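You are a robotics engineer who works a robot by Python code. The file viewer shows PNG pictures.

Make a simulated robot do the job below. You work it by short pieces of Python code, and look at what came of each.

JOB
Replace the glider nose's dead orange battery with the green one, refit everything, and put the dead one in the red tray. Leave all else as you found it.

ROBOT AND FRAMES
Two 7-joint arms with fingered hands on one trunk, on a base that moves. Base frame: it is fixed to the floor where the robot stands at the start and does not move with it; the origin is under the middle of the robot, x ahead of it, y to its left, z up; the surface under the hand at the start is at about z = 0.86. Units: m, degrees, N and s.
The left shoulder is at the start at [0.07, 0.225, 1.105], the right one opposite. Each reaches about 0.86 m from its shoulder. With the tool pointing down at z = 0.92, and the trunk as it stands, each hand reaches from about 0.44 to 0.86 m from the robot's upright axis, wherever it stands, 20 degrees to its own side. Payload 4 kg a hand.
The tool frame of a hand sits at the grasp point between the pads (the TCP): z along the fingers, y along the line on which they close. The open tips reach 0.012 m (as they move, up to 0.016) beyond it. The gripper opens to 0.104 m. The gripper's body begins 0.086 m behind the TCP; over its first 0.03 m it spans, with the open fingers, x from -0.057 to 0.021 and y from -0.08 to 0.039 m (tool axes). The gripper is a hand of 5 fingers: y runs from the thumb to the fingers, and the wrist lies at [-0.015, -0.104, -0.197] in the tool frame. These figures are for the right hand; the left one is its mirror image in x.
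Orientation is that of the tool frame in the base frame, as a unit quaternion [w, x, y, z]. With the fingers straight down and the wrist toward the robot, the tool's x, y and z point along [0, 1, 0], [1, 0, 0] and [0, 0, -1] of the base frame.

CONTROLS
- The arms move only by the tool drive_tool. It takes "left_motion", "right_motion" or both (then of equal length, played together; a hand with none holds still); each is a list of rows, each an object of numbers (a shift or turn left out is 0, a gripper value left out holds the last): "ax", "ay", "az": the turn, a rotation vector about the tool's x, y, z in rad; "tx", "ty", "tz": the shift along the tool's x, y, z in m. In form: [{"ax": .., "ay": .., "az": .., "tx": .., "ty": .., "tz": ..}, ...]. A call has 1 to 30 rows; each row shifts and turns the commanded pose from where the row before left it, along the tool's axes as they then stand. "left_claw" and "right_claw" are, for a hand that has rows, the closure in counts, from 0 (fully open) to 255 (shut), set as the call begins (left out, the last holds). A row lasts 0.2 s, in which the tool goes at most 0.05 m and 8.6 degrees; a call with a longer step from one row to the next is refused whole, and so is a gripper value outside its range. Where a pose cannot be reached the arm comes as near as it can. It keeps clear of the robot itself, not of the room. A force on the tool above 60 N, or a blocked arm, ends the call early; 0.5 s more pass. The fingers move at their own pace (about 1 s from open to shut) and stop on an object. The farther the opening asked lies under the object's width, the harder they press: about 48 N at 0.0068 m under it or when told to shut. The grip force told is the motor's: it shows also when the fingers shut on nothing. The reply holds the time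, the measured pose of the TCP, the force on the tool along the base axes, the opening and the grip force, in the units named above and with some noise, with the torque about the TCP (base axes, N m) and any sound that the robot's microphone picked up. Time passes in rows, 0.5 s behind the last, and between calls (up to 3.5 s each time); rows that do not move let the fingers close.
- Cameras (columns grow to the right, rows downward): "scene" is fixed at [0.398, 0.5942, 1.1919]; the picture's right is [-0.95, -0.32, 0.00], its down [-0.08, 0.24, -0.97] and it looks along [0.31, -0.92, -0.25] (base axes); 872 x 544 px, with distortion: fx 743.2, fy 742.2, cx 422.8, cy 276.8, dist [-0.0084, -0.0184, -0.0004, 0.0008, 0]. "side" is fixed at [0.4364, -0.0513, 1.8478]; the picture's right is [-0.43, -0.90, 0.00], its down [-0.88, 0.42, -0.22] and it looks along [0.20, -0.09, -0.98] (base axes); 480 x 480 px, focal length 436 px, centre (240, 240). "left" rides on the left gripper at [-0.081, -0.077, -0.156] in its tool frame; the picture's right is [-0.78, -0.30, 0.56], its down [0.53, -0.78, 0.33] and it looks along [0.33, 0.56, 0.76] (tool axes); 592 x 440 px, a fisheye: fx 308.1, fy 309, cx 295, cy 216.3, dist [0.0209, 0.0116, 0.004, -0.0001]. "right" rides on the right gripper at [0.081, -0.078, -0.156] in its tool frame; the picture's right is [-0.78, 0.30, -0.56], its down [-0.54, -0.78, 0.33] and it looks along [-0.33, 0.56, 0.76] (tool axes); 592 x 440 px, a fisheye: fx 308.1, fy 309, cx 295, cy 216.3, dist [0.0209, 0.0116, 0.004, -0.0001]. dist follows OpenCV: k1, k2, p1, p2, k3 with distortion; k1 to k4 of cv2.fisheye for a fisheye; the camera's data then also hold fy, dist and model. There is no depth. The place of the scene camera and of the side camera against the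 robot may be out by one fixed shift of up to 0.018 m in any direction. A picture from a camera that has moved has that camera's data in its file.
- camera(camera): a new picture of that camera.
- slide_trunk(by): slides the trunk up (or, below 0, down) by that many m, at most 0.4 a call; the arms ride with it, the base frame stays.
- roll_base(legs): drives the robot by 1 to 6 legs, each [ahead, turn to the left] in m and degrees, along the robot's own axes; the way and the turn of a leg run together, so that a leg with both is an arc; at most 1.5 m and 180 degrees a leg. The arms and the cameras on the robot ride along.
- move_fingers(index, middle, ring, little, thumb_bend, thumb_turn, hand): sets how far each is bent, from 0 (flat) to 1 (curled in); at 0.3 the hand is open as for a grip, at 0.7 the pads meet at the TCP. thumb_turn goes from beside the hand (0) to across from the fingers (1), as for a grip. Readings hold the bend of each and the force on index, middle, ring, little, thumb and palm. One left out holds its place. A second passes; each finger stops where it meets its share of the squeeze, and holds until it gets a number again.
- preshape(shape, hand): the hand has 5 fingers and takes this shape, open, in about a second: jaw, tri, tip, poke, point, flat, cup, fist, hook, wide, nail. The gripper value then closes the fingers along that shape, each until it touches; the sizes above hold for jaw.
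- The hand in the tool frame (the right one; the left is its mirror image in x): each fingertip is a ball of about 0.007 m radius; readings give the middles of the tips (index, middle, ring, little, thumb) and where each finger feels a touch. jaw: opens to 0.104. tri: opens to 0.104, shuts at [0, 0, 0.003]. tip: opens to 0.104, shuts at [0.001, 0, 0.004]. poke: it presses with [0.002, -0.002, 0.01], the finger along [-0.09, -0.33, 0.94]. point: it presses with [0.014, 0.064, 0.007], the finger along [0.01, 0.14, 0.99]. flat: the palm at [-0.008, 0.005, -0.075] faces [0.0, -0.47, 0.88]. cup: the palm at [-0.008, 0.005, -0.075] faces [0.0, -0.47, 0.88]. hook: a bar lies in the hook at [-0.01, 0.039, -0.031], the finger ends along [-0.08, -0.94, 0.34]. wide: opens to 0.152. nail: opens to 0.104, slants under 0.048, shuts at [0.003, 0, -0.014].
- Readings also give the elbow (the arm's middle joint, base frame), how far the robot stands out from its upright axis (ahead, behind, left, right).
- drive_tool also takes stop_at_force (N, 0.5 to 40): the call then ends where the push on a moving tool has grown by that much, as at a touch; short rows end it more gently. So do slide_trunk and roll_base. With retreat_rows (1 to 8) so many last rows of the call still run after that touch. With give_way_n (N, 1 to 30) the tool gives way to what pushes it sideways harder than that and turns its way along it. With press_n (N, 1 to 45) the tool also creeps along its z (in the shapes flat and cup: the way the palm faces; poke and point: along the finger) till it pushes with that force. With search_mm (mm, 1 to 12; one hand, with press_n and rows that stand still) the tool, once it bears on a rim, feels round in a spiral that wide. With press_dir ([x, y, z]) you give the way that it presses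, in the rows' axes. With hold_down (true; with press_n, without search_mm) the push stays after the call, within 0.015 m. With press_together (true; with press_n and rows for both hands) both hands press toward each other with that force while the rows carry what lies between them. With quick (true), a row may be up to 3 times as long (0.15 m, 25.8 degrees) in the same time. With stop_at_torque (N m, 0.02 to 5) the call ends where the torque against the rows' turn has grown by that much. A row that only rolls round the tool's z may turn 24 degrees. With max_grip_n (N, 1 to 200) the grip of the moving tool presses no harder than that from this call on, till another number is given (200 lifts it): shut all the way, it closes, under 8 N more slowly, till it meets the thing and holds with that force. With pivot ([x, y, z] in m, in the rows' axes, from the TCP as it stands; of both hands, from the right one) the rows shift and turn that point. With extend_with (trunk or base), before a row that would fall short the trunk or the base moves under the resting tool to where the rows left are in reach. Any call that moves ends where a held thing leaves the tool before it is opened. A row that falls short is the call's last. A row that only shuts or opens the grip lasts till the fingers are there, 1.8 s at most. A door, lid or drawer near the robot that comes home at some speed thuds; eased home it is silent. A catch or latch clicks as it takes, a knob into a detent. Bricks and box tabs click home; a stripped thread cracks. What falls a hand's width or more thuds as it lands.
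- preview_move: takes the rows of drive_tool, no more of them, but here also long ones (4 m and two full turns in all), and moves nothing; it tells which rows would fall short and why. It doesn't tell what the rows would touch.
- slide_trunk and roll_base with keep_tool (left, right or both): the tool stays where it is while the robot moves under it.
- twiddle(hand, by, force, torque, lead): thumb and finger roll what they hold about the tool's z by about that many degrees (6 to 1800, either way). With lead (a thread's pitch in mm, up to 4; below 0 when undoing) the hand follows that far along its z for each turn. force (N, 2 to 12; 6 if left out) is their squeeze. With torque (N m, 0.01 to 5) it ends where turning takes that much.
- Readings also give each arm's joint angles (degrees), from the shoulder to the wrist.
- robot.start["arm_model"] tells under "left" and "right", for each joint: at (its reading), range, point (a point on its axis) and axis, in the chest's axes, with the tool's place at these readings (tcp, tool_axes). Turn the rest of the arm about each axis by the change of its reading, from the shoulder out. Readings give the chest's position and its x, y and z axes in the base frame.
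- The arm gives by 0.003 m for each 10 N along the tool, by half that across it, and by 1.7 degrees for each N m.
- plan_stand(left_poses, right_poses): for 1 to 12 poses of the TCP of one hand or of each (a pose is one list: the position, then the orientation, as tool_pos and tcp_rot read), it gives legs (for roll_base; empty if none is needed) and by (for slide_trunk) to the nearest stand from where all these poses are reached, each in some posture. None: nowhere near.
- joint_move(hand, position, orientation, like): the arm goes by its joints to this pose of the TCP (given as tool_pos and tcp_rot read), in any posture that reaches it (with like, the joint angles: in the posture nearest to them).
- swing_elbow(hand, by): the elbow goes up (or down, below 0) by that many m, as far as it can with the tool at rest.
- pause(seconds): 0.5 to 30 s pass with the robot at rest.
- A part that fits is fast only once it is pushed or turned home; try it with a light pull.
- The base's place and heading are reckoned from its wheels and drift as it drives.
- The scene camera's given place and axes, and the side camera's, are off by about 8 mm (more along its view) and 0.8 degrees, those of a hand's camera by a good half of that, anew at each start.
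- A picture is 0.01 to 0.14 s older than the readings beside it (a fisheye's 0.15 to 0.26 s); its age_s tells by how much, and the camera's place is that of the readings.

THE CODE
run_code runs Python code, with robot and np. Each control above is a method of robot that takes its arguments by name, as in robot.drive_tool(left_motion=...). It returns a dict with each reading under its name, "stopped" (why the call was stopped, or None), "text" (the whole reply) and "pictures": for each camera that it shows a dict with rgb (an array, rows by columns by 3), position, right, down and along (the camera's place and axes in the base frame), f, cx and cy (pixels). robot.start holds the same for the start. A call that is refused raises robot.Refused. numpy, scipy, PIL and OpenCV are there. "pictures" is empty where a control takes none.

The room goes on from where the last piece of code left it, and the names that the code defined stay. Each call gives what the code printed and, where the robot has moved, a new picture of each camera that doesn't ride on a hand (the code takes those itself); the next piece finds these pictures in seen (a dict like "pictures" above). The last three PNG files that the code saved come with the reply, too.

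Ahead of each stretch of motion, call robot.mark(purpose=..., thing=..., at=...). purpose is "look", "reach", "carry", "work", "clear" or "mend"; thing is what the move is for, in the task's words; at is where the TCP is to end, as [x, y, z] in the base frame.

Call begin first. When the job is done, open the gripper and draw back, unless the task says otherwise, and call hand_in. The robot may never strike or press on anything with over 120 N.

Request:
begin()

```text
The code runs in /workdir/runs/start0.
time: 0.0
left_tool_pos: [0.5113, 0.0665, 1.0301]
left_tcp_rot: [0.0, 0.707, 0.707, 0.0]
left_contact_force: [0.4, -0.9, 0.7]
left_torque: [0.01, -0.01, 0.01]
left_width: 0.1038
left_grasp_force: 0.0
left_shape: jaw
left_bend: [0.3, 0.3, 0.3, 0.3, 0.3, 0.97]
left_finger forces: [0.0, 0.0, 0.1, 0.0, 0.0, 0.0]
left_fingertips: [[-0.0059, 0.0582, 0.0024], [0.0113, 0.0585, 0.0037], [0.0279, 0.0596, 0.0004], [0.043, 0.0574, -0.0188], [-0.0006, -0.0591, 0.0024]]
left_joint angles: [78.4, 22.8, -53.0, 113.3, 51.0, -115.2, 66.4]
left_elbow: [0.3762, 0.3381, 1.0547]
right_tool_pos: [0.5327, -0.2968, 1.0854]
right_tcp_rot: [0.001, 0.707, 0.707, 0.0]
right_contact_force: [0.3, -0.2, 0.0]
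right_torque: [0.0, -0.02, -0.02]
right_width: 0.1036
right_grasp_force: 0.0
right_shape: jaw
right_bend: [0.3, 0.3, 0.3, 0.3, 0.3, 0.97]
right_finger forces: [0.0, 0.0, 0.0, 0.0, 0.0, 0.0]
right_fingertips: [[0.0062, 0.0582, 0.0027], [-0.0106, 0.0587, 0.0047], [-0.0283, 0.0585, 0.0001], [-0.0431, 0.0572, -0.0185], [0.0003, -0.0585, 0.0014]]
right_joint angles: [80.8, 56.1, -43.4, 107.8, -111.3, 102.1, -140.8]
right_elbow: [0.2655, -0.4919, 1.0866]
trunk travel left (down, up): [-0.6, 0.34]
robot x, y, heading: [0.003, 0.0006, -0.0]
stands out: [0.609, 0.27, 0.412, 0.571]
chest position: [0.0012, -0.0004, 1.1053]
chest axes: [[1.0, 0.0, -0.0002], [0.0, 1.0, 0.0001], [0.0002, -0.0001, 1.0]]
at 0 s; pictures: scene, side
```

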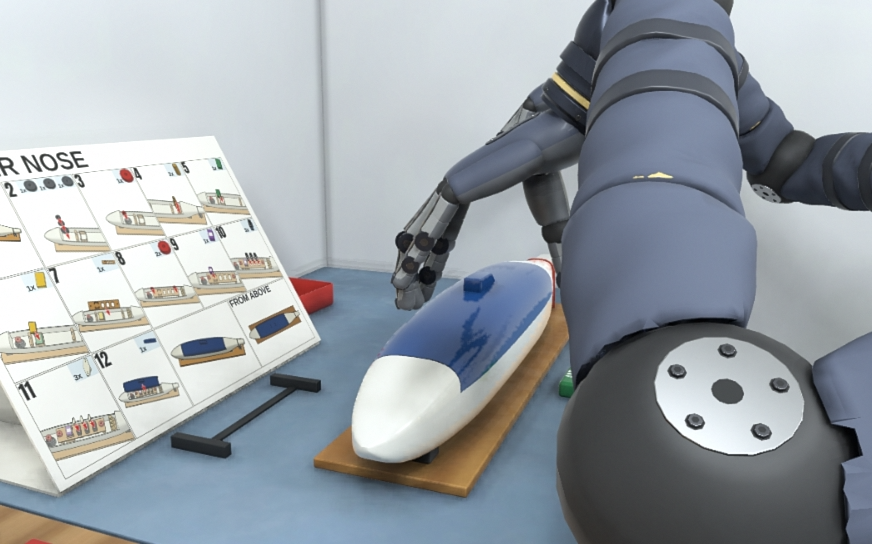

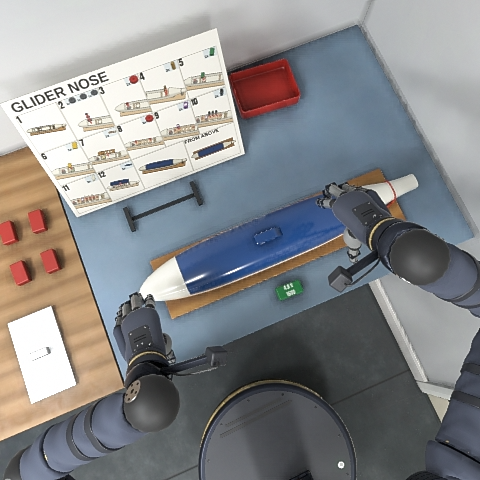

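```python
from PIL import Image
import cv2, json
print(robot.start.keys())
P={}
for c in ['scene','side','left','right']:
    r=robot.camera(camera=c)
    P[c]=r['pictures'][c]
    print(c,{k:(v if k!='rgb' else v.shape) for k,v in P[c].items()})
    Image.fromarray(P[c]['rgb']).save(f'{c}0.png')
print(robot.start['arm_model'])
```

```text
dict_keys(['stopped', 'text', 'time', 'left_tool_pos', 'left_tcp_rot', 'left_contact_force', 'left_torque', 'left_width', 'left_grasp_force', 'left_shape', 'left_bend', 'left_finger forces', 'left_fingertips', 'left_joint angles', 'left_elbow', 'right_tool_pos', 'right_tcp_rot', 'right_contact_force', 'right_torque', 'right_width', 'right_grasp_force', 'right_shape', 'right_bend', 'right_finger forces', 'right_fingertips', 'right_joint angles', 'right_elbow', 'trunk travel left (down, up)', 'robot x, y, heading', 'stands out', 'chest position', 'chest axes', 'pictures', 'arm_model'])
scene {'position': array([0.398 , 0.5942, 1.1919]), 'right': array([-0.9476, -0.3194,  0.    ]), 'down': array([-0.0794,  0.2357, -0.9686]), 'along': array([ 0.3093, -0.9178, -0.2488]), 'f': 743.2, 'cx': 422.8, 'cy': 276.8, 'fy': 742.2, 'dist': array([-0.0084, -0.0184, -0.0004,  0.0008,  0.    ]), 'model': 'radial', 'age_s': 0.116, 'rgb': (544, 872, 3)}
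side {'position': array([ 0.4364, -0.0513,  1.8478]), 'right': array([-0.4288, -0.9034,  0.    ]), 'down': array([-0.8817,  0.4184, -0.218 ]), 'along': array([ 0.1969, -0.0935, -0.976 ]), 'f': 436.0, 'cx': 240.0, 'cy': 240.0, 'age_s': 0.107, 'rgb': (480, 480, 3)}
left {'position': array([ 0.4339, -0.0144,  1.1853]), 'right': array([-0.2964, -0.7762, -0.5564]), 'down': array([-0.7771,  0.5346, -0.3319]), 'along': array([ 0.5552,  0.3341, -0.7617]), 'f': 308.1, 'cx': 295.0, 'cy': 216.3, 'fy': 309.0, 'dist': array([ 0.0209,  0.0116,  0.004 , -0.0001]), 'model': 'fisheye', 'age_s': 0.198, 'rgb': (440, 592, 3)}
right {'position': array([ 0.4553, -0.2166,  1.2412]), 'right': array([ 0.2968, -0.7762,  0.5562]), 'down': array([-0.7757, -0.5357, -0.3337]), 'along': array([ 0.557 , -0.3324, -0.7612]), 'f': 308.1, 'cx': 295.0, 'cy': 216.3, 'fy': 309.0, 'dist': array([ 0.0209,  0.0116,  0.004 , -0.0001]), 'model': 'fisheye', 'age_s': 0.205, 'rgb': (440, 592, 3)}
{'left': {'at': [78.4, 22.81, -53.01, 113.26, 50.98, -115.17, 66.42], 'range': [[-66.0, 170.0], [-23.0, 147.0], [-147.0, 147.0], [2.0, 144.0], [-164.0, 164.0], [-115.0, 115.0], [-172.0, 172.0]], 'point': [[0.0698, 0.1551, 0.0001], [0.0698, 0.2251, 0.0001], [0.1592, 0.2635, -0.0183], [0.3763, 0.3383, -0.0505], [0.3995, 0.2573, 0.0056], [0.4065, 0.0825, 0.1231], [0.4396, 0.0824, 0.0792]], 'axis': [[0.0, -1.0, 0.0001], [0.2009, 0.0001, 0.9796], [-0.903, -0.3876, 0.1852], [0.068, -0.5547, -0.8293], [-0.033, 0.8295, -0.5576], [-0.7319, -0.4, -0.5517], [-0.602, 0.0001, 0.7985]], 'slides': [False, False, False, False, False, False, False], 'tcp': [0.5109, 0.0674, -0.0741], 'tool_axes': [[0.0001, 1.0, -0.0001], [1.0, -0.0001, 0.0002], [0.0002, -0.0001, -1.0]]}, 'right': {'at': [80.82, 56.07, -43.44, 107.78, -111.32, 102.1, -140.77],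 'range': [[-66.0, 170.0], [-23.0, 147.0], [-147.0, 147.0], [2.0, 144.0], [-164.0, 164.0], [-115.0, 115.0], [-172.0, 172.0]], 'point': [[0.0698, -0.1549, 0.0001], [0.0698, -0.2249, 0.0001], [0.1243, -0.307, -0.0087], [0.2652, -0.491, -0.0167], [0.3273, -0.4431, 0.0472], [0.4281, -0.3126, 0.1786], [0.4612, -0.3126, 0.1347]], 'axis': [[0.0, -1.0, 0.0001], [-0.1593, -0.0001, -0.9872], [0.5511, -0.8297, -0.0889], [-0.4852, -0.4053, 0.7748], [0.4782, 0.6189, 0.6232], [-0.5055, 0.7742, -0.3809], [0.6021, 0.0003, -0.7985]], 'slides': [False, False, False, False, False, False, False], 'tcp': [0.5326, -0.2976, -0.0186], 'tool_axes': [[-0.0007, 1.0, -0.0002], [1.0, 0.0007, 0.0003], [0.0003, -0.0002, -1.0]]}}
at 0 s; pictures: side0.png, left0.png, right0.png
```

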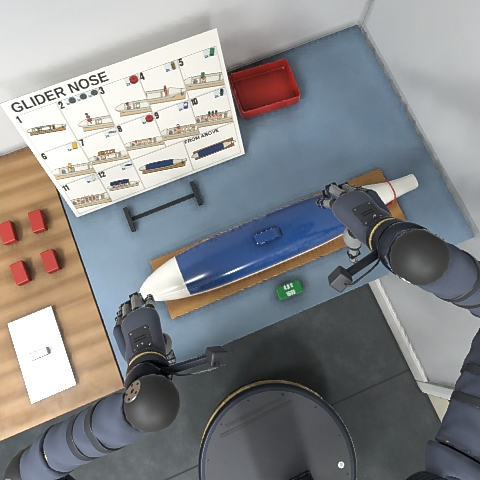

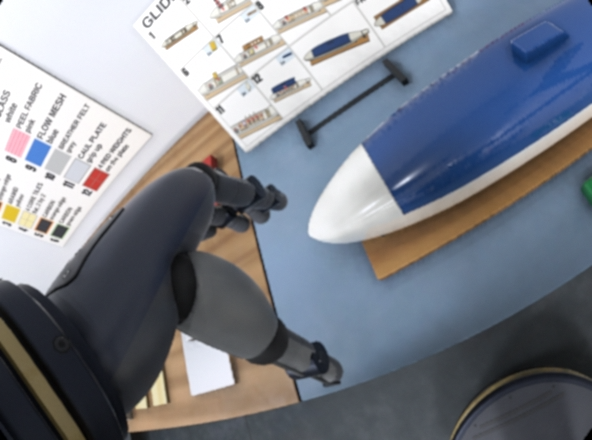

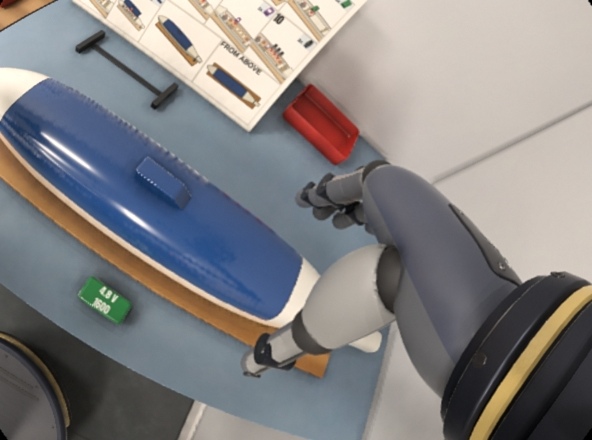

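```python
def crop(rgb,box,s,name):
    im=Image.fromarray(rgb).crop(box)
    im=im.resize((int(im.width*s),int(im.height*s)),Image.LANCZOS)
    im.save(name)
# averaging many frames
def avg(c,n=8):
    A=[robot.camera(camera=c)['pictures'][c] for i in range(n)]
    p=dict(A[-1]); p['rgb']=np.mean([a['rgb'].astype(float) for a in A],0).round().astype(np.uint8)
    return p
S=avg('scene');T=avg('side')
crop(S['rgb'],(0,130,340,500),4,'a.png')
crop(T['rgb'],(0,20,260,240),5,'b.png')
```

```text
at 0 s; pictures: a.png, b.png
```

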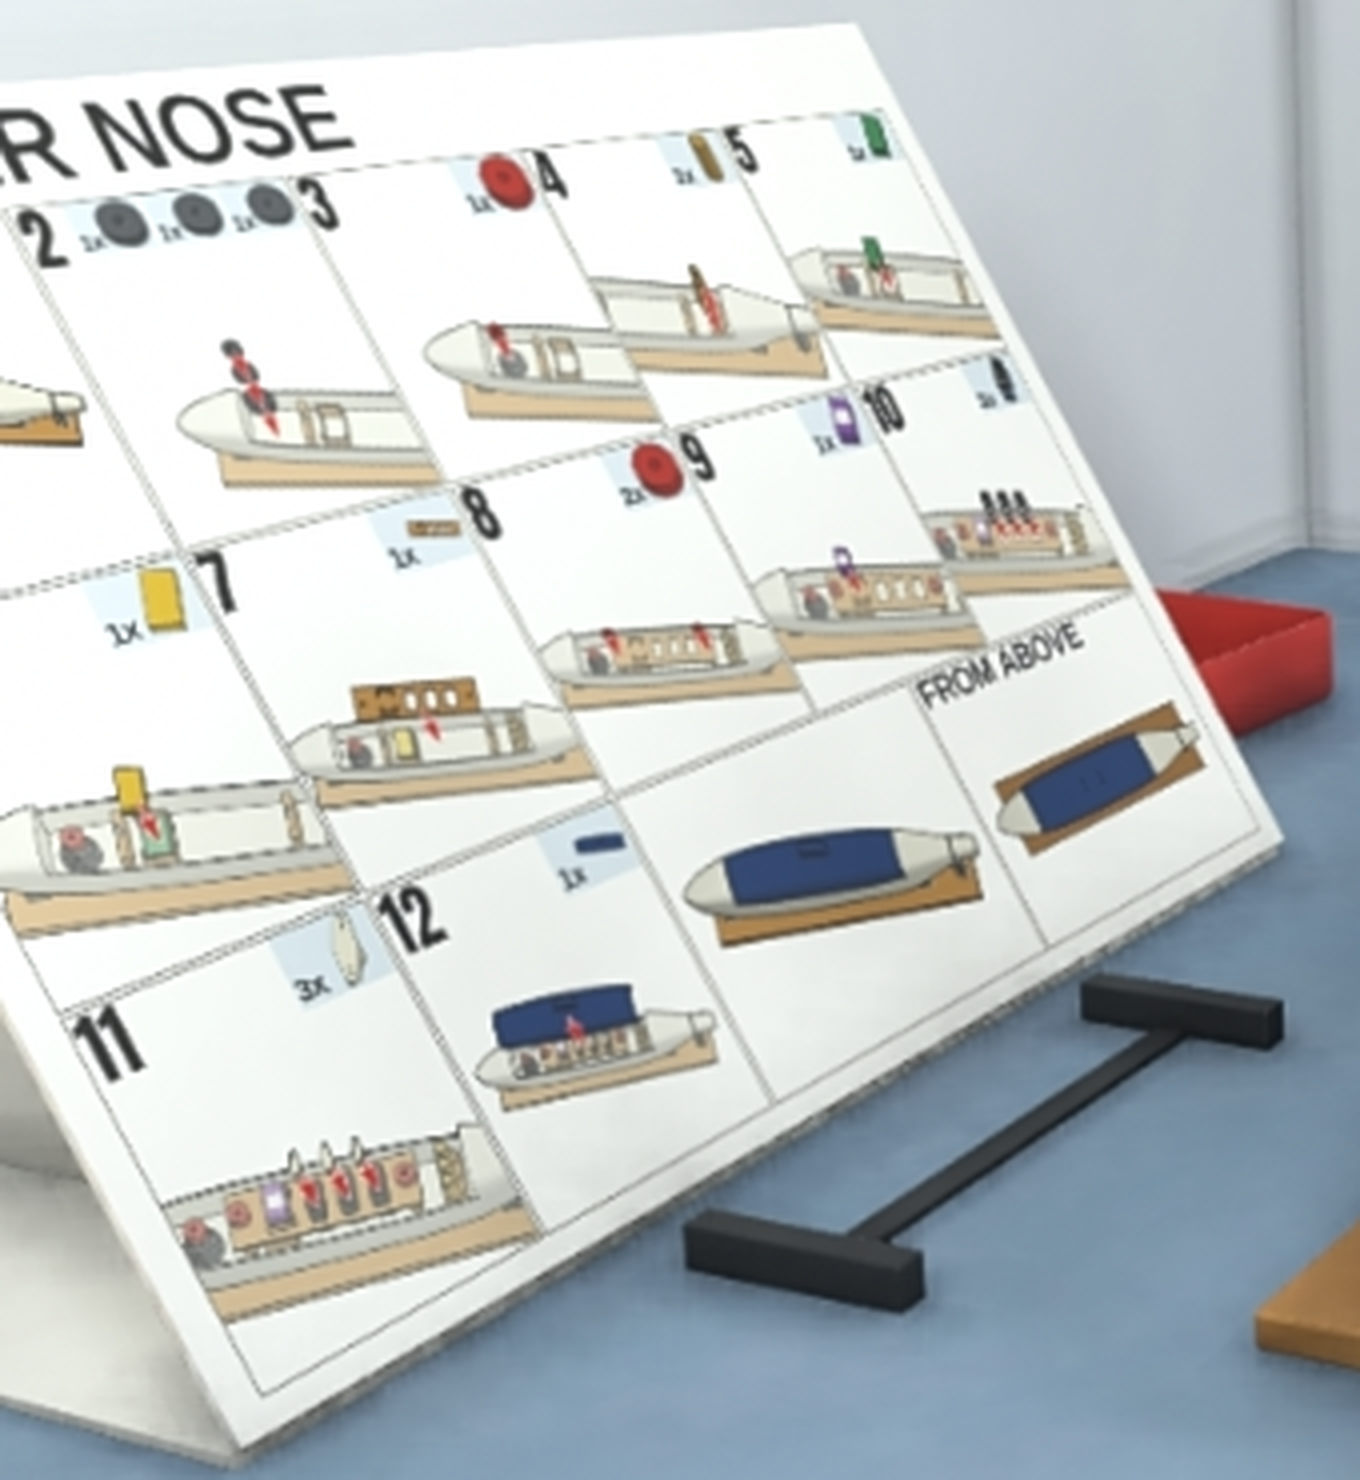

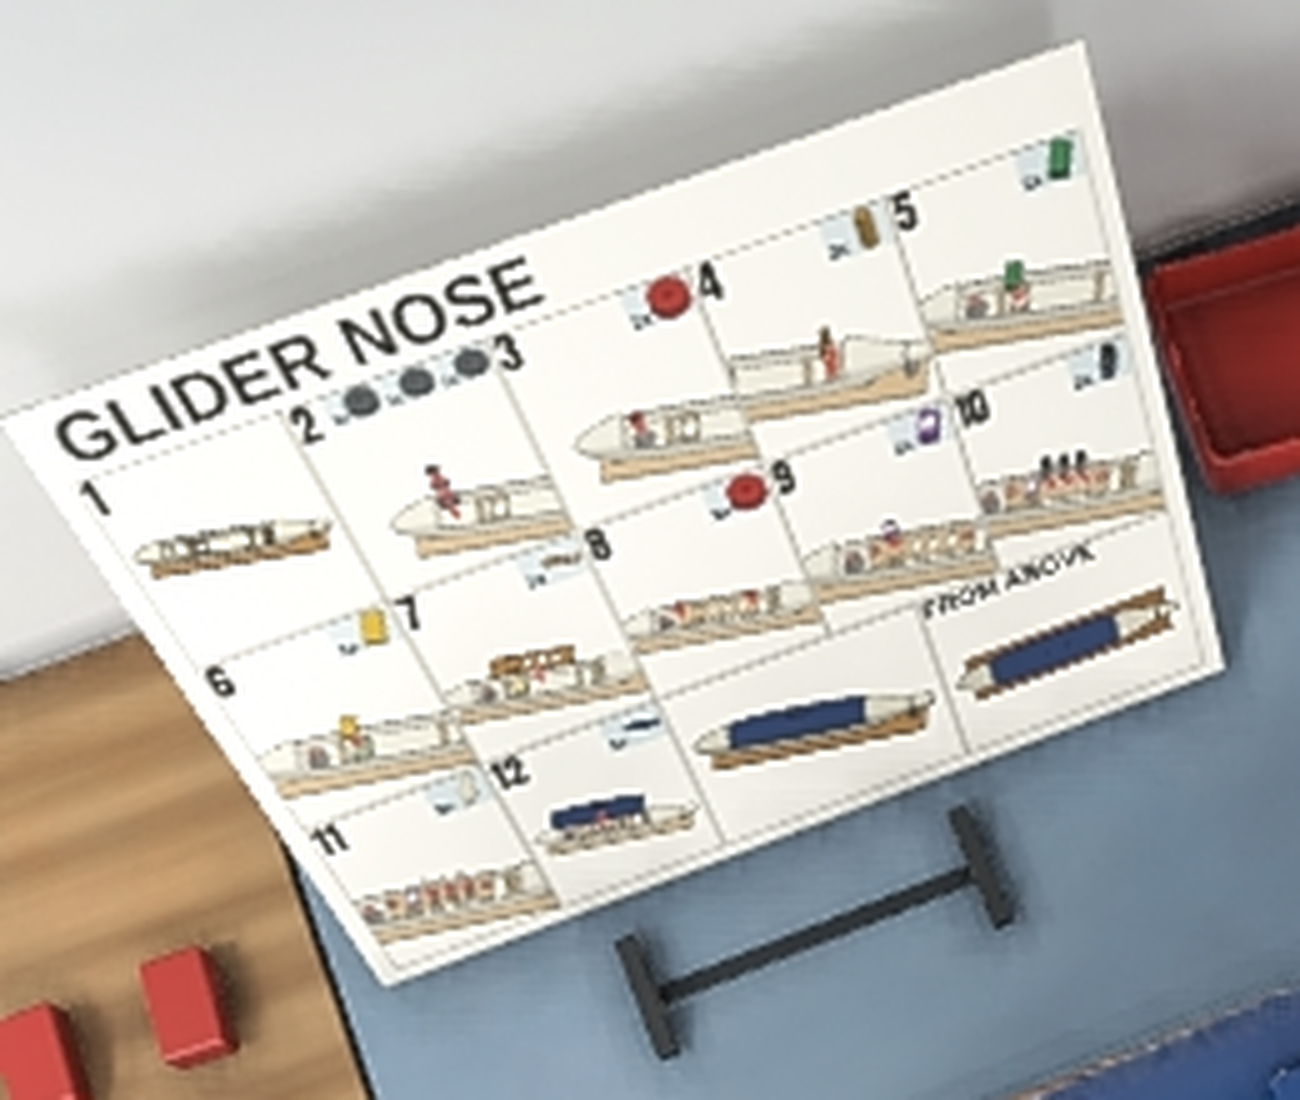

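```python
from scipy.spatial.transform import Rotation as Rot
def ray(p,u,v):
    f=p['f'];fy=p.get('fy',f)
    K=np.array([[f,0,p['cx']],[0,fy,p['cy']],[0,0,1.]])
    pt=np.array([[[u,v]]],float)
    m=p.get('model')
    if m=='fisheye':
        xd=(u-p['cx'])/f; yd=(v-p['cy'])/fy; td=np.hypot(xd,yd); k=p['dist']; t=td
        for i in range(20):
            t=td/(1+k[0]*t**2+k[1]*t**4+k[2]*t**6+k[3]*t**8)
        s=np.sin(t)/max(td,1e-9); d=np.array([xd*s,yd*s,np.cos(t)])
    elif m=='radial':
        x,y=cv2.undistortPoints(pt,K,np.array(p['dist']))[0,0]; d=np.array([x,y,1])
    else:
        d=np.array([(u-p['cx'])/f,(v-p['cy'])/fy,1])
    d=d[0]*np.array(p['right'])+d[1]*np.array(p['down'])+d[2]*np.array(p['along'])
    return np.array(p['position']),d/np.linalg.norm(d)
def proj(p,X):
    X=np.atleast_2d(X)-np.array(p['position'])
    c=np.stack([X@p['right'],X@p['down'],X@p['along']],1)
    f=p['f'];fy=p.get('fy',f);m=p.get('model')
    if m=='fisheye':
        r=np.hypot(c[:,0],c[:,1]);t=np.arctan2(r,c[:,2]);k=p['dist']
        td=t*(1+k[0]*t**2+k[1]*t**4+k[2]*t**6+k[3]*t**8)
        x=c[:,0]*td/np.maximum(r,1e-9);y=c[:,1]*td/np.maximum(r,1e-9)
    else:
        x=c[:,0]/c[:,2];y=c[:,1]/c[:,2]
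        if m=='radial':
            k=p['dist'];r2=x*x+y*y;g=1+k[0]*r2+k[1]*r2**2+k[4]*r2**3
            x,y=x*g+2*k[2]*x*y+k[3]*(r2+2*x*x),y*g+k[2]*(r2+2*y*y)+2*k[3]*x*y
    return np.stack([f*x+p['cx'],fy*y+p['cy']],1)
def onz(p,u,v,z):
    o,d=ray(p,u,v);return o+d*(z-o[2])/d[2]
def tri(*obs):
    A=np.zeros((3,3));b=np.zeros(3);R=[]
    for p,u,v in obs:
        o,d=ray(p,u,v);M=np.eye(3)-np.outer(d,d);A+=M;b+=M@o;R.append((o,M))
    X=np.linalg.solve(A,b)
    return X.round(4),[round(float(np.linalg.norm(M@(X-o))),4) for o,M in R]
from PIL import ImageDraw
def zoom(p,box,s,name,step=10,pts=None):
    im=Image.fromarray(p['rgb']).crop(box)
    im=im.resize((int(im.width*s),int(im.height*s)),Image.BICUBIC)
    d=ImageDraw.Draw(im)
    for u in range((box[0]//step+1)*step,box[2],step):
        x=(u+.5-box[0])*s; d.line([x,0,x,8],fill=(255,0,255)); d.text((x+2,8),str(u),fill=(255,0,255))
    for v in range((box[1]//step+1)*step,box[3],step):
        y=(v+.5-box[1])*s; d.line([0,y,8,y],fill=(255,0,255)); d.text((10,y-4),str(v),fill=(255,0,255))
    if pts is not None:
        for u,v in pts:
            x=(u+.5-box[0])*s;y=(v+.5-box[1])*s
            d.line([x-4,y,x+4,y],fill=(0,255,255));d.line([x,y-4,x,y+4],fill=(0,255,255))
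    im.save(name)
L0=avg('left');R0=avg('right')
zoom(T,(110,160,430,330),4,'a.png',20)
zoom(R0,(0,20,400,400),3,'b.png',20)
zoom(S,(280,230,600,520),4,'c.png',20)
```

```text
at 0 s; pictures: a.png, b.png, c.png
```

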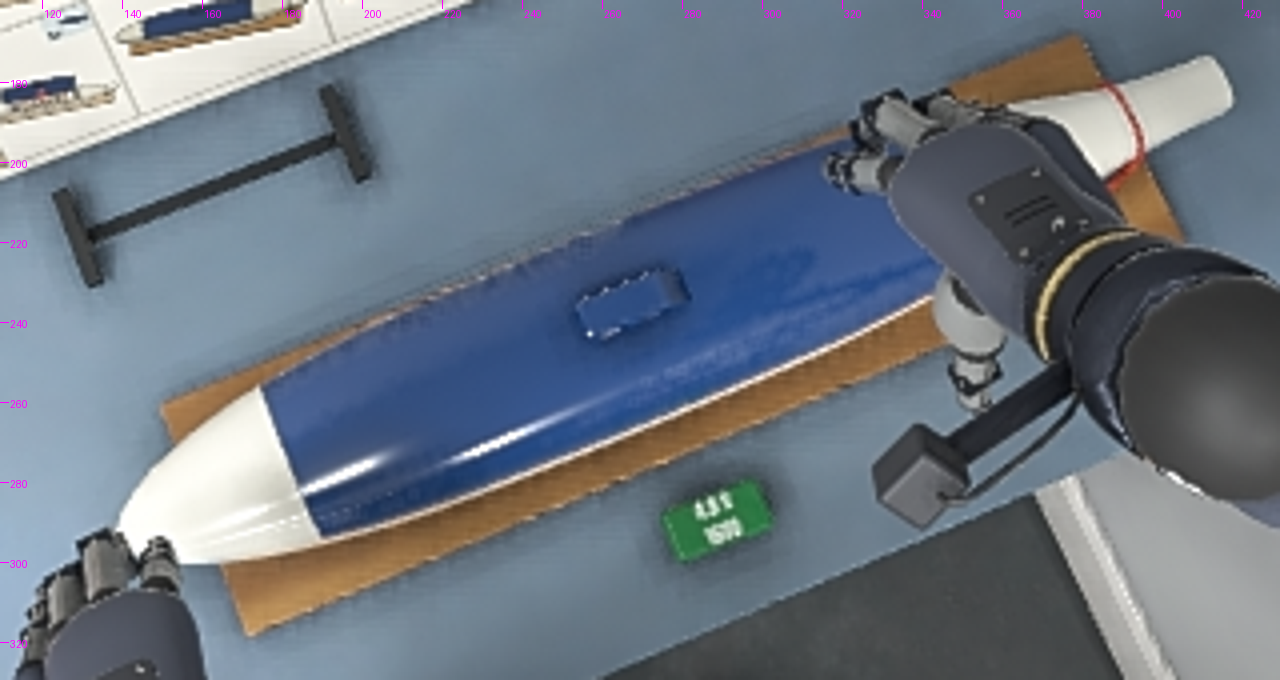

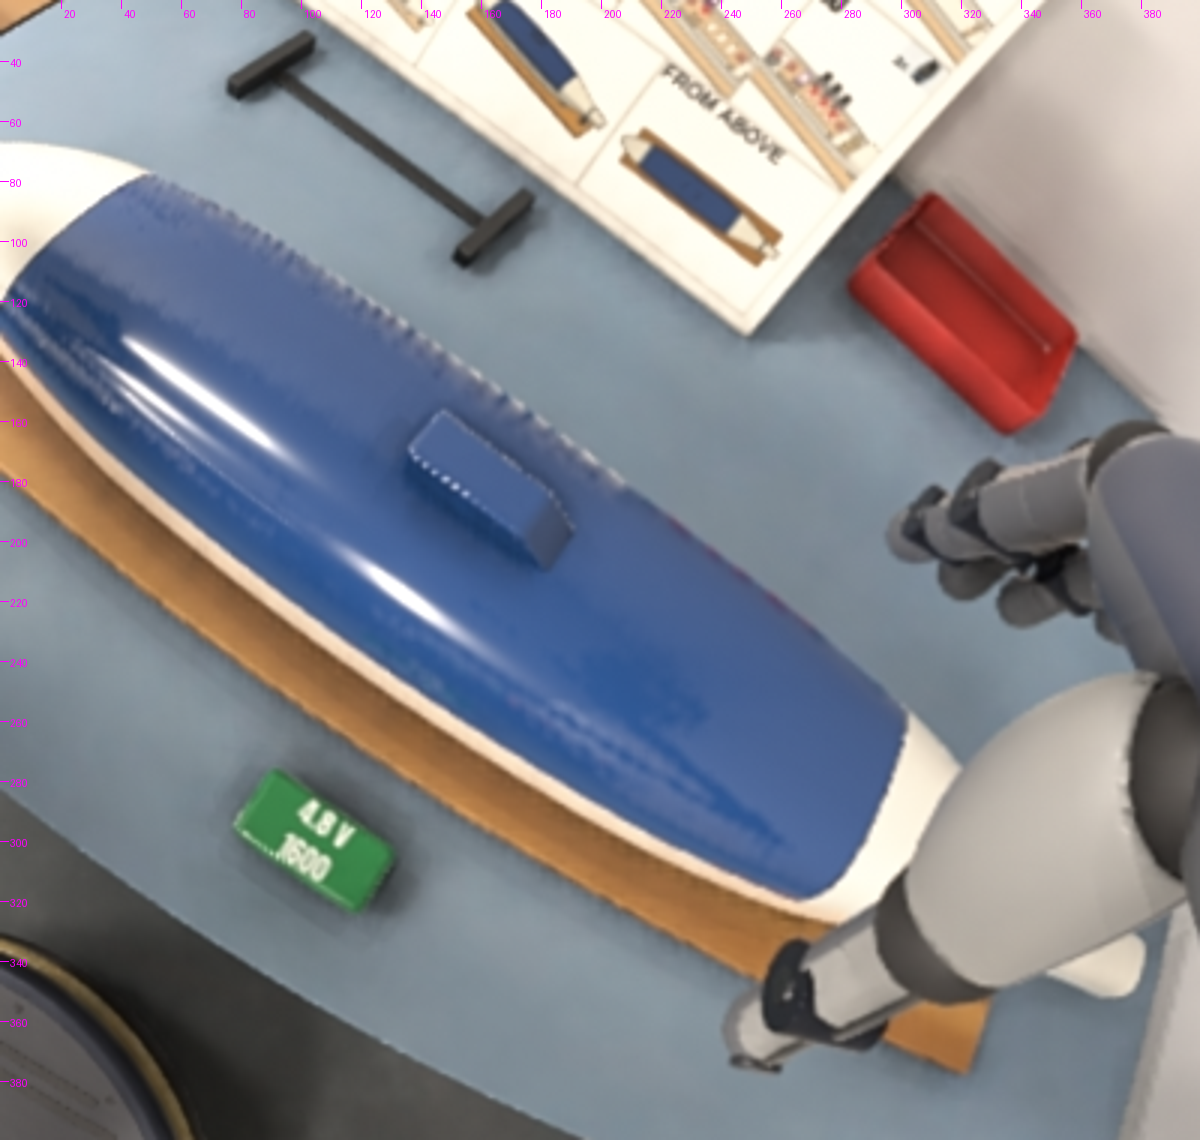

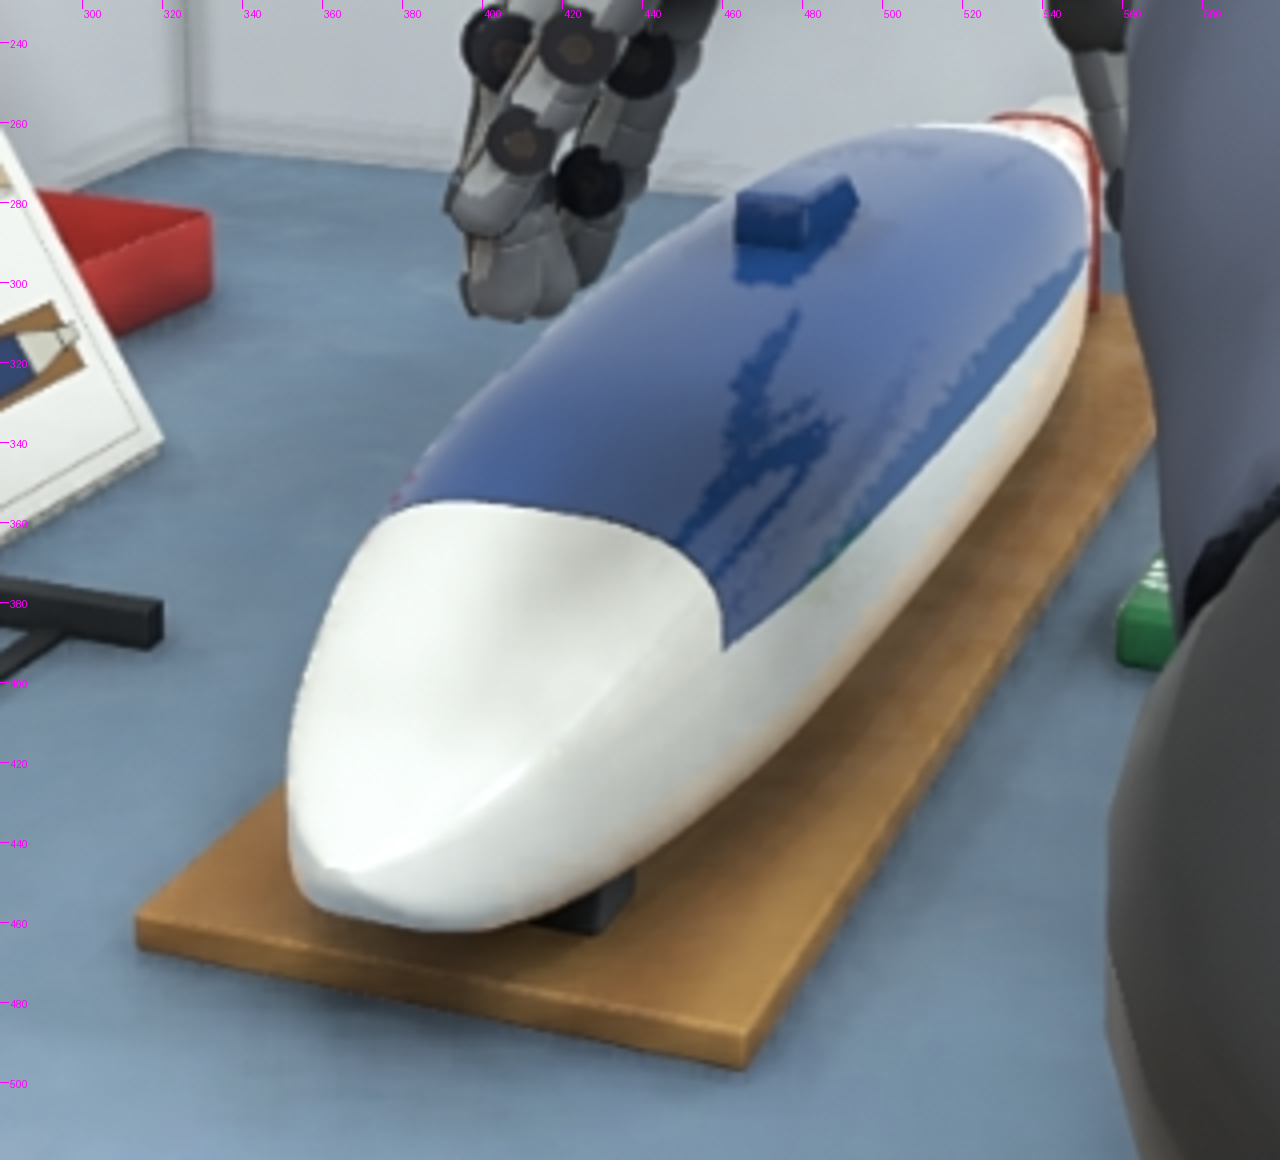

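```python
zoom(L0,(280,0,592,300),4,'a.png',20)
zoom(R0,(60,20,200,220),6,'b.png',10)
zoom(S,(150,350,340,480),6,'c.png',10)
```

```text
at 0 s; pictures: a.png, b.png, c.png
```

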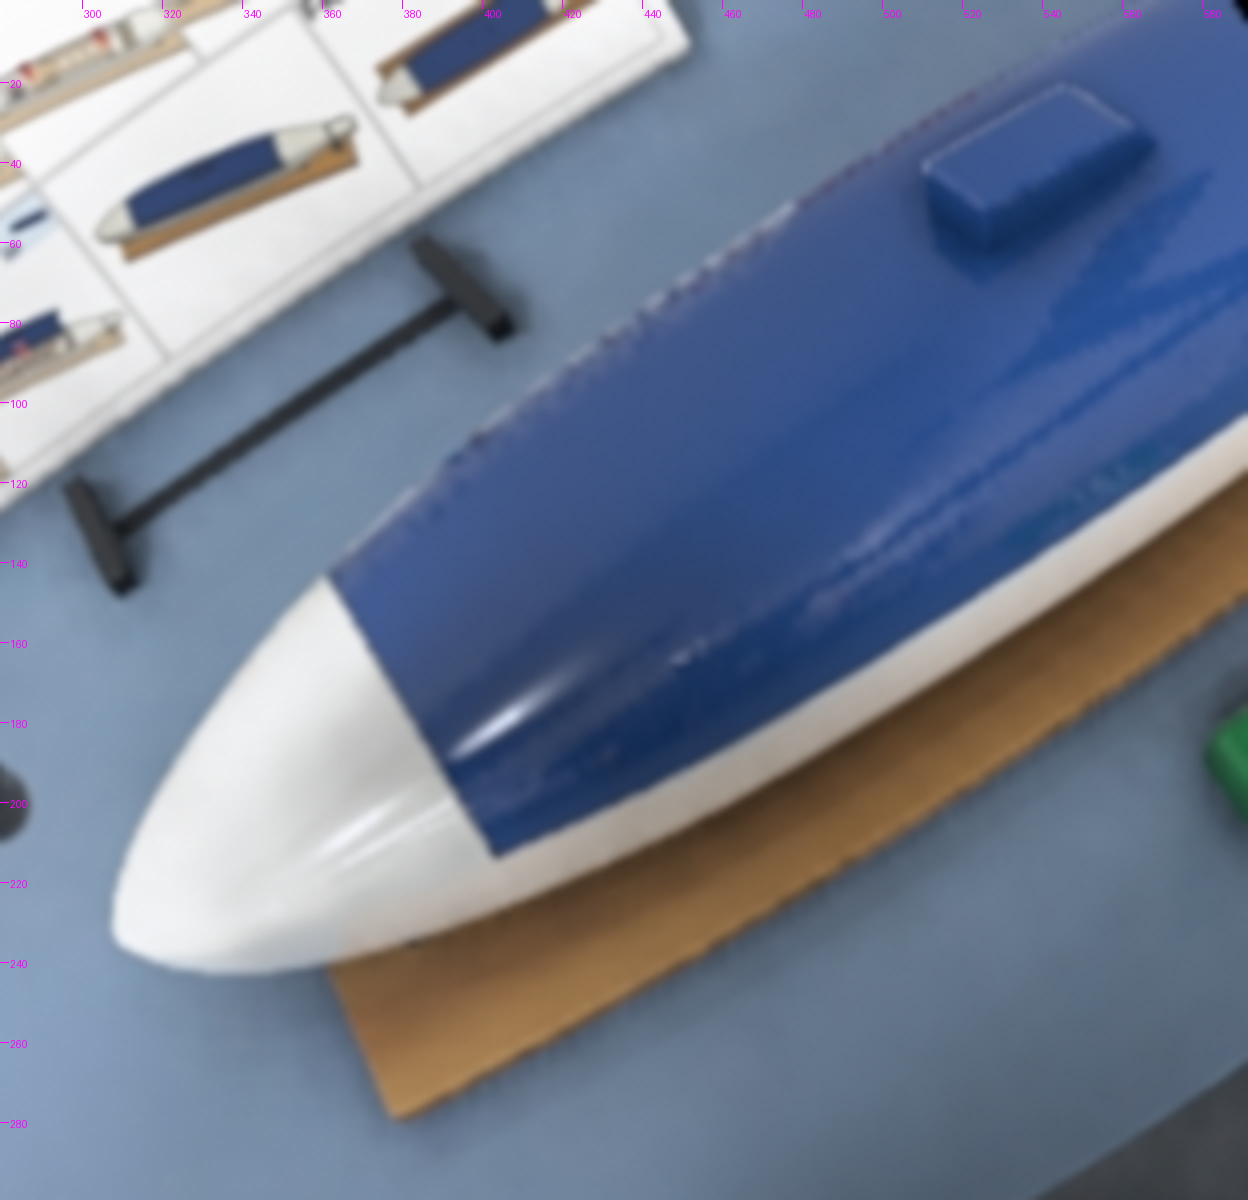

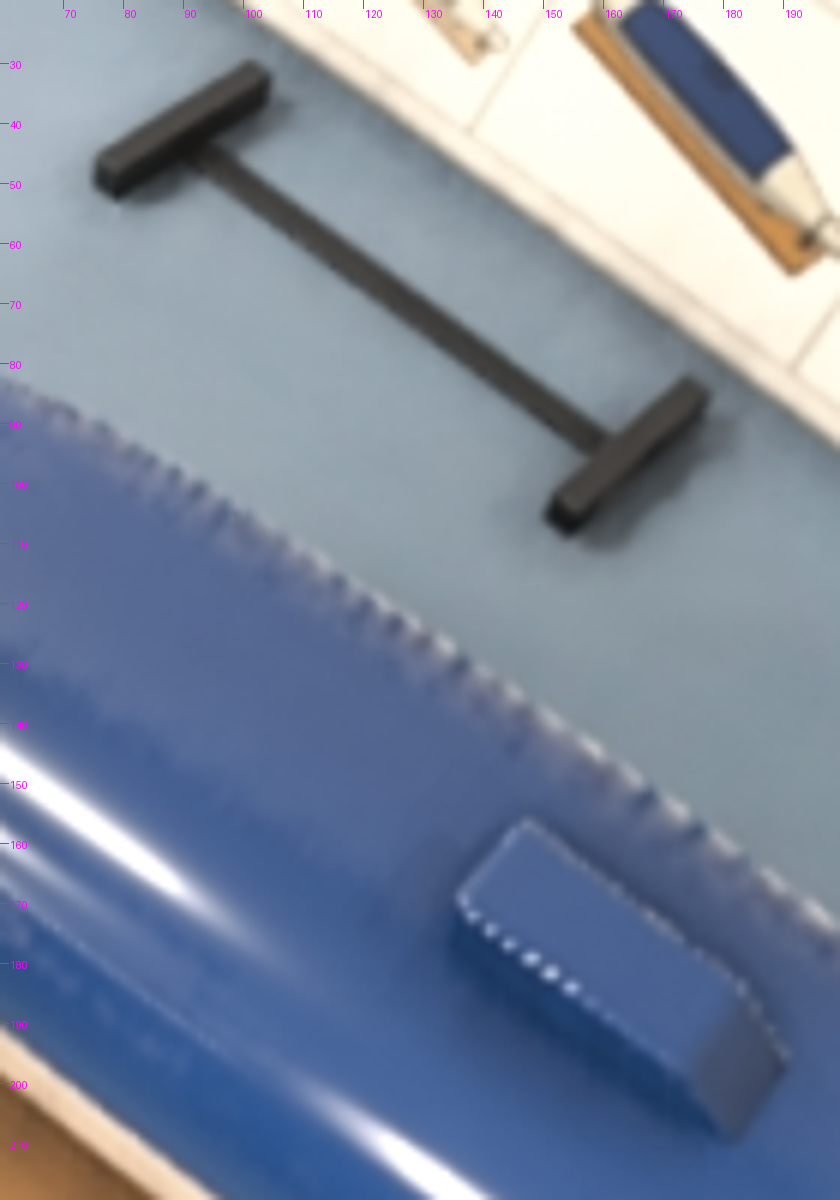

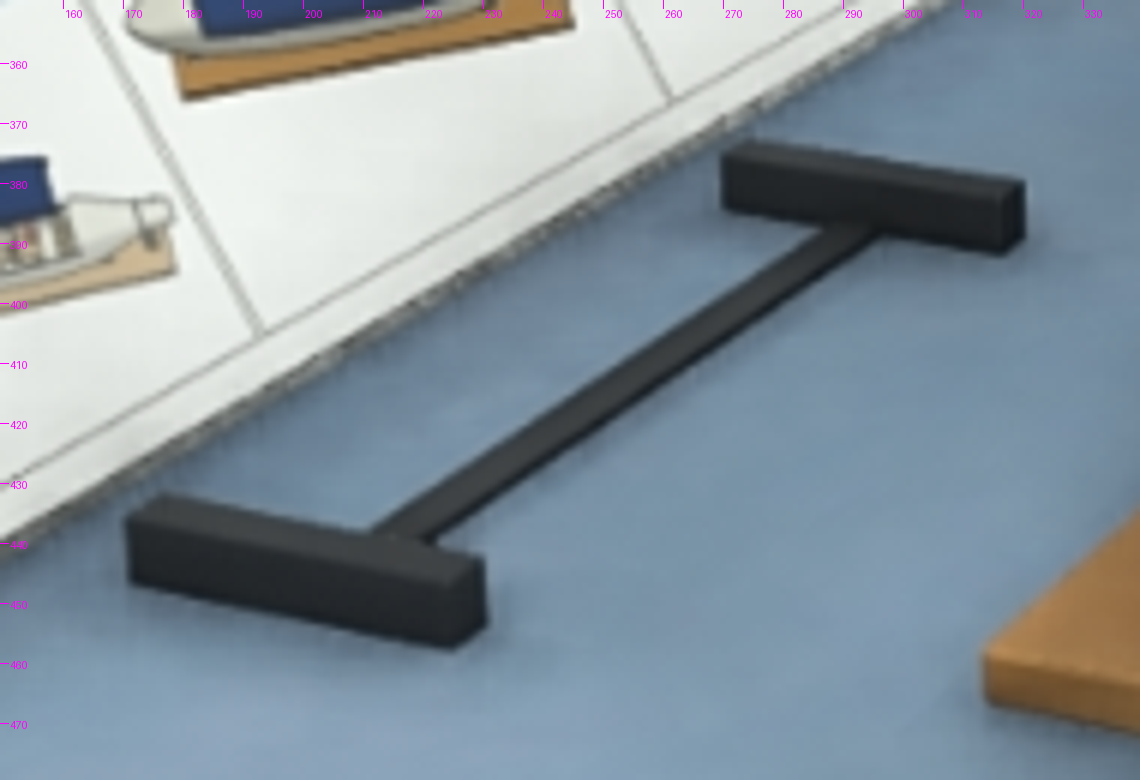

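```python
from scipy.optimize import least_squares
obs={
'wood_nn':{'T':(172,318.3),'L':(378.3,279),'S':(466,488.3)},
'wood_nf':{'T':(149.5,261.5),'S':(313.5,458.3)},
'can_fn':{'T':(190,293.7),'L':(403.5,213.8),'S':(460.5,392.5)},
'b_ff':{'T':(253.8,234.3),'L':(510,41),'R':(147.3,156.2),'S':(463.5,277.5)},
'b_fn':{'T':(257,243.5),'L':(524,52.5),'R':(135.5,169),'S':(481,278.8)},
'b_rf':{'T':(273.8,226.8),'L':(546.5,20.8),'R':(182.5,183.7)},
'b_rn':{'T':(277.5,235.8),'L':(563.3,31),'R':(173.2,197),'S':(492,273.8)},
's_nf':{'T':(124.5,207),'L':(298.3,120),'R':(102.7,30.7),'S':(173.3,433.7)},
's_nn':{'T':(133.8,230.2),'L':(310.5,143.3),'R':(76.7,47),'S':(227.5,444.5)},
's_tf':{'T':(191.5,181.3),'L':(385.5,59.5),'R':(176.2,83.3),'S':(272,374)},
's_tn':{'T':(200.5,204),'L':(405.8,79.5),'R':(153.2,103.3),'S':(318.3,380.7)},
'ib_r':{'T':(244.3,152.7),'L':(452,10.8),'R':(248.8,131.2),'S':(320.3,339)},
'g_nf':{'T':(275.3,288.3),'R':(91.2,275.5)},
'g_tf':{'T':(297.5,279),'R':(131.2,302.8)},
'g_tn':{'T':(302.8,290.5),'R':(118.5,322.8)},
'g_nn':{'T':(280.5,300),'R':(77.2,294.5)},
}
cams={'T':T,'S':S,'L':L0,'R':R0}
def adj(p,d):
    q=dict(p);Rm=Rot.from_rotvec(d[3:]).as_matrix()
    q['position']=np.array(p['position'])+d[:3]
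    for k in ['right','down','along']: q[k]=Rm@np.array(p[k])
    return q
for k,o in obs.items(): print(k,tri(*[(cams[c],*uv) for c,uv in o.items()]))
names=list(obs);cn=list(cams)
X0=np.array([tri(*[(cams[c],*uv) for c,uv in obs[k].items()])[0] for k in names])
def res(x):
    r=[];C={}
    for i,c in enumerate(cn):
        d=x[6*i:6*i+6];C[c]=adj(cams[c],d)
        sp,sr=(0.012,0.010) if c in 'TS' else (0.003,0.005)
        r+=list(d[:3]/sp)+list(d[3:]/sr)
    X=x[24:].reshape(-1,3)
    for k,Xk in zip(names,X):
        for c,uv in obs[k].items(): r+=list((proj(C[c],Xk)[0]-uv)/0.7)
    return np.array(r)
sol=least_squares(res,np.r_[np.zeros(24),X0.ravel()])
print(sol.cost);print(sol.x[:24].reshape(4,6).round(4))
for k,Xk in zip(names,sol.x[24:].reshape(-1,3)):print(k,Xk.round(4))
```

```text
wood_nn (array([0.5369, 0.0629, 0.8694]), [0.004, 0.0056, 0.003])
wood_nf (array([0.6772, 0.0624, 0.8739]), [0.0016, 0.0016])
can_fn (array([0.5606, 0.0015, 0.9262]), [0.0043, 0.0057, 0.0023])
b_ff (array([ 0.6055, -0.167 ,  0.9865]), [0.0044, 0.0038, 0.0028, 0.0029])
b_fn (array([ 0.586 , -0.165 ,  0.9874]), [0.0044, 0.0032, 0.0024, 0.0023])
b_rf (array([ 0.6016, -0.2104,  0.9851]), [0.0048, 0.004, 0.0015])
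b_rn (array([ 0.5835, -0.2097,  0.9849]), [0.0038, 0.0054, 0.0003, 0.0021])
s_nf (array([0.8197, 0.0634, 0.871 ]), [0.0016, 0.0051, 0.0045, 0.0063])
s_nn (array([0.7595, 0.0644, 0.871 ]), [0.0021, 0.0057, 0.0042, 0.0063])
s_tf (array([ 0.8111, -0.1038,  0.8712]), [0.0016, 0.0051, 0.0026, 0.0043])
s_tn (array([ 0.7504, -0.1011,  0.872 ]), [0.0027, 0.0061, 0.0026, 0.0049])
ib_r (array([ 0.8236, -0.2486,  0.8657]), [0.0021, 0.0043, 0.003, 0.0021])
g_nf (array([ 0.501 , -0.1708,  0.8553]), [0.0006, 0.0006])
g_tf (array([ 0.4991, -0.2284,  0.8432]), [0.0007, 0.0007])
g_tn (array([ 0.4698, -0.2259,  0.8501]), [0.0005, 0.0005])
g_nn (array([ 0.4724, -0.1687,  0.8624]), [0.001, 0.001])
22.79576822889113
[[-0.0089 -0.0057 -0.0015  0.0012 -0.0067  0.0058]
 [-0.0074 -0.0087 -0.016  -0.0078 -0.0018  0.0107]
 [ 0.0022  0.0018 -0.002   0.0067  0.0008  0.0017]
 [-0.0012 -0.0008  0.0031 -0.0024  0.0028 -0.0059]]
wood_nn [0.5355 0.0634 0.8654]
wood_nf [0.6748 0.0597 0.866 ]
can_fn [0.5594 0.0016 0.9208]
b_ff [ 0.6066 -0.1682  0.98  ]
b_fn [ 0.5874 -0.1665  0.9806]
b_rf [ 0.6033 -0.2125  0.9791]
b_rn [ 0.5854 -0.2125  0.9778]
s_nf [0.8185 0.0633 0.8677]
s_nn [0.7587 0.0645 0.8674]
s_tf [ 0.8124 -0.1044  0.8661]
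s_tn [ 0.7518 -0.1017  0.8667]
ib_r [ 0.8264 -0.2508  0.8595]
g_nf [ 0.4986 -0.1737  0.8645]
g_tf [ 0.4967 -0.2304  0.8525]
g_tn [ 0.4675 -0.2275  0.8642]
g_nn [ 0.4706 -0.1716  0.8732]
at 0 s; pictures: none, as the robot has not moved
```

```python
dT,dS,dL,dR=sol.x[:24].reshape(4,6)
def ortho(p,z,xr,yr,res_,name,grid=0.05,ret=False,pts=None):
    xs=np.arange(xr[1],xr[0],-res_);ys=np.arange(yr[1],yr[0],-res_)
    Y,X=np.meshgrid(ys,xs)
    uv=proj(p,np.stack([X.ravel(),Y.ravel(),np.full(X.size,z)],1)).astype(np.float32)
    im=cv2.remap(p['rgb'],uv[:,0].reshape(X.shape),uv[:,1].reshape(X.shape),cv2.INTER_CUBIC)
    if ret: return im
    im=Image.fromarray(im);d=ImageDraw.Draw(im)
    for x in np.arange(np.ceil(xr[0]/grid)*grid,xr[1],grid):
        r=(xr[1]-x)/res_; d.line([0,r,10,r],fill=(255,0,255)); d.text((12,r-5),f'{x:.3f}',fill=(255,0,255))
        for y in np.arange(np.ceil(yr[0]/grid)*grid,yr[1],grid):
            c=(yr[1]-y)/res_; d.ellipse([c-1,r-1,c+1,r+1],fill=(255,0,255))
    for y in np.arange(np.ceil(yr[0]/grid)*grid,yr[1],grid):
        c=(yr[1]-y)/res_; d.line([c,0,c,10],fill=(255,0,255)); d.text((c-15,12),f'{y:.3f}',fill=(255,0,255))
    if pts is not None:
        for q in pts:
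            r=(xr[1]-q[0])/res_;c=(yr[1]-q[1])/res_
            d.line([c-5,r,c+5,r],fill=(0,255,255));d.line([c,r-5,c,r+5],fill=(0,255,255))
    if name: im.save(name)
    return im
Tc=adj(T,dT)
ortho(Tc,0.857,(0.3,1.05),(-0.75,0.45),0.001,'a.png')
ortho(Tc,0.925,(0.45,0.75),(-0.55,0.15),0.0005,'b.png')
ortho(adj(R0,dR),0.925,(0.45,0.75),(-0.55,0.15),0.0005,'c.png')
```

```text
at 0 s; pictures: a.png, b.png, c.png
```

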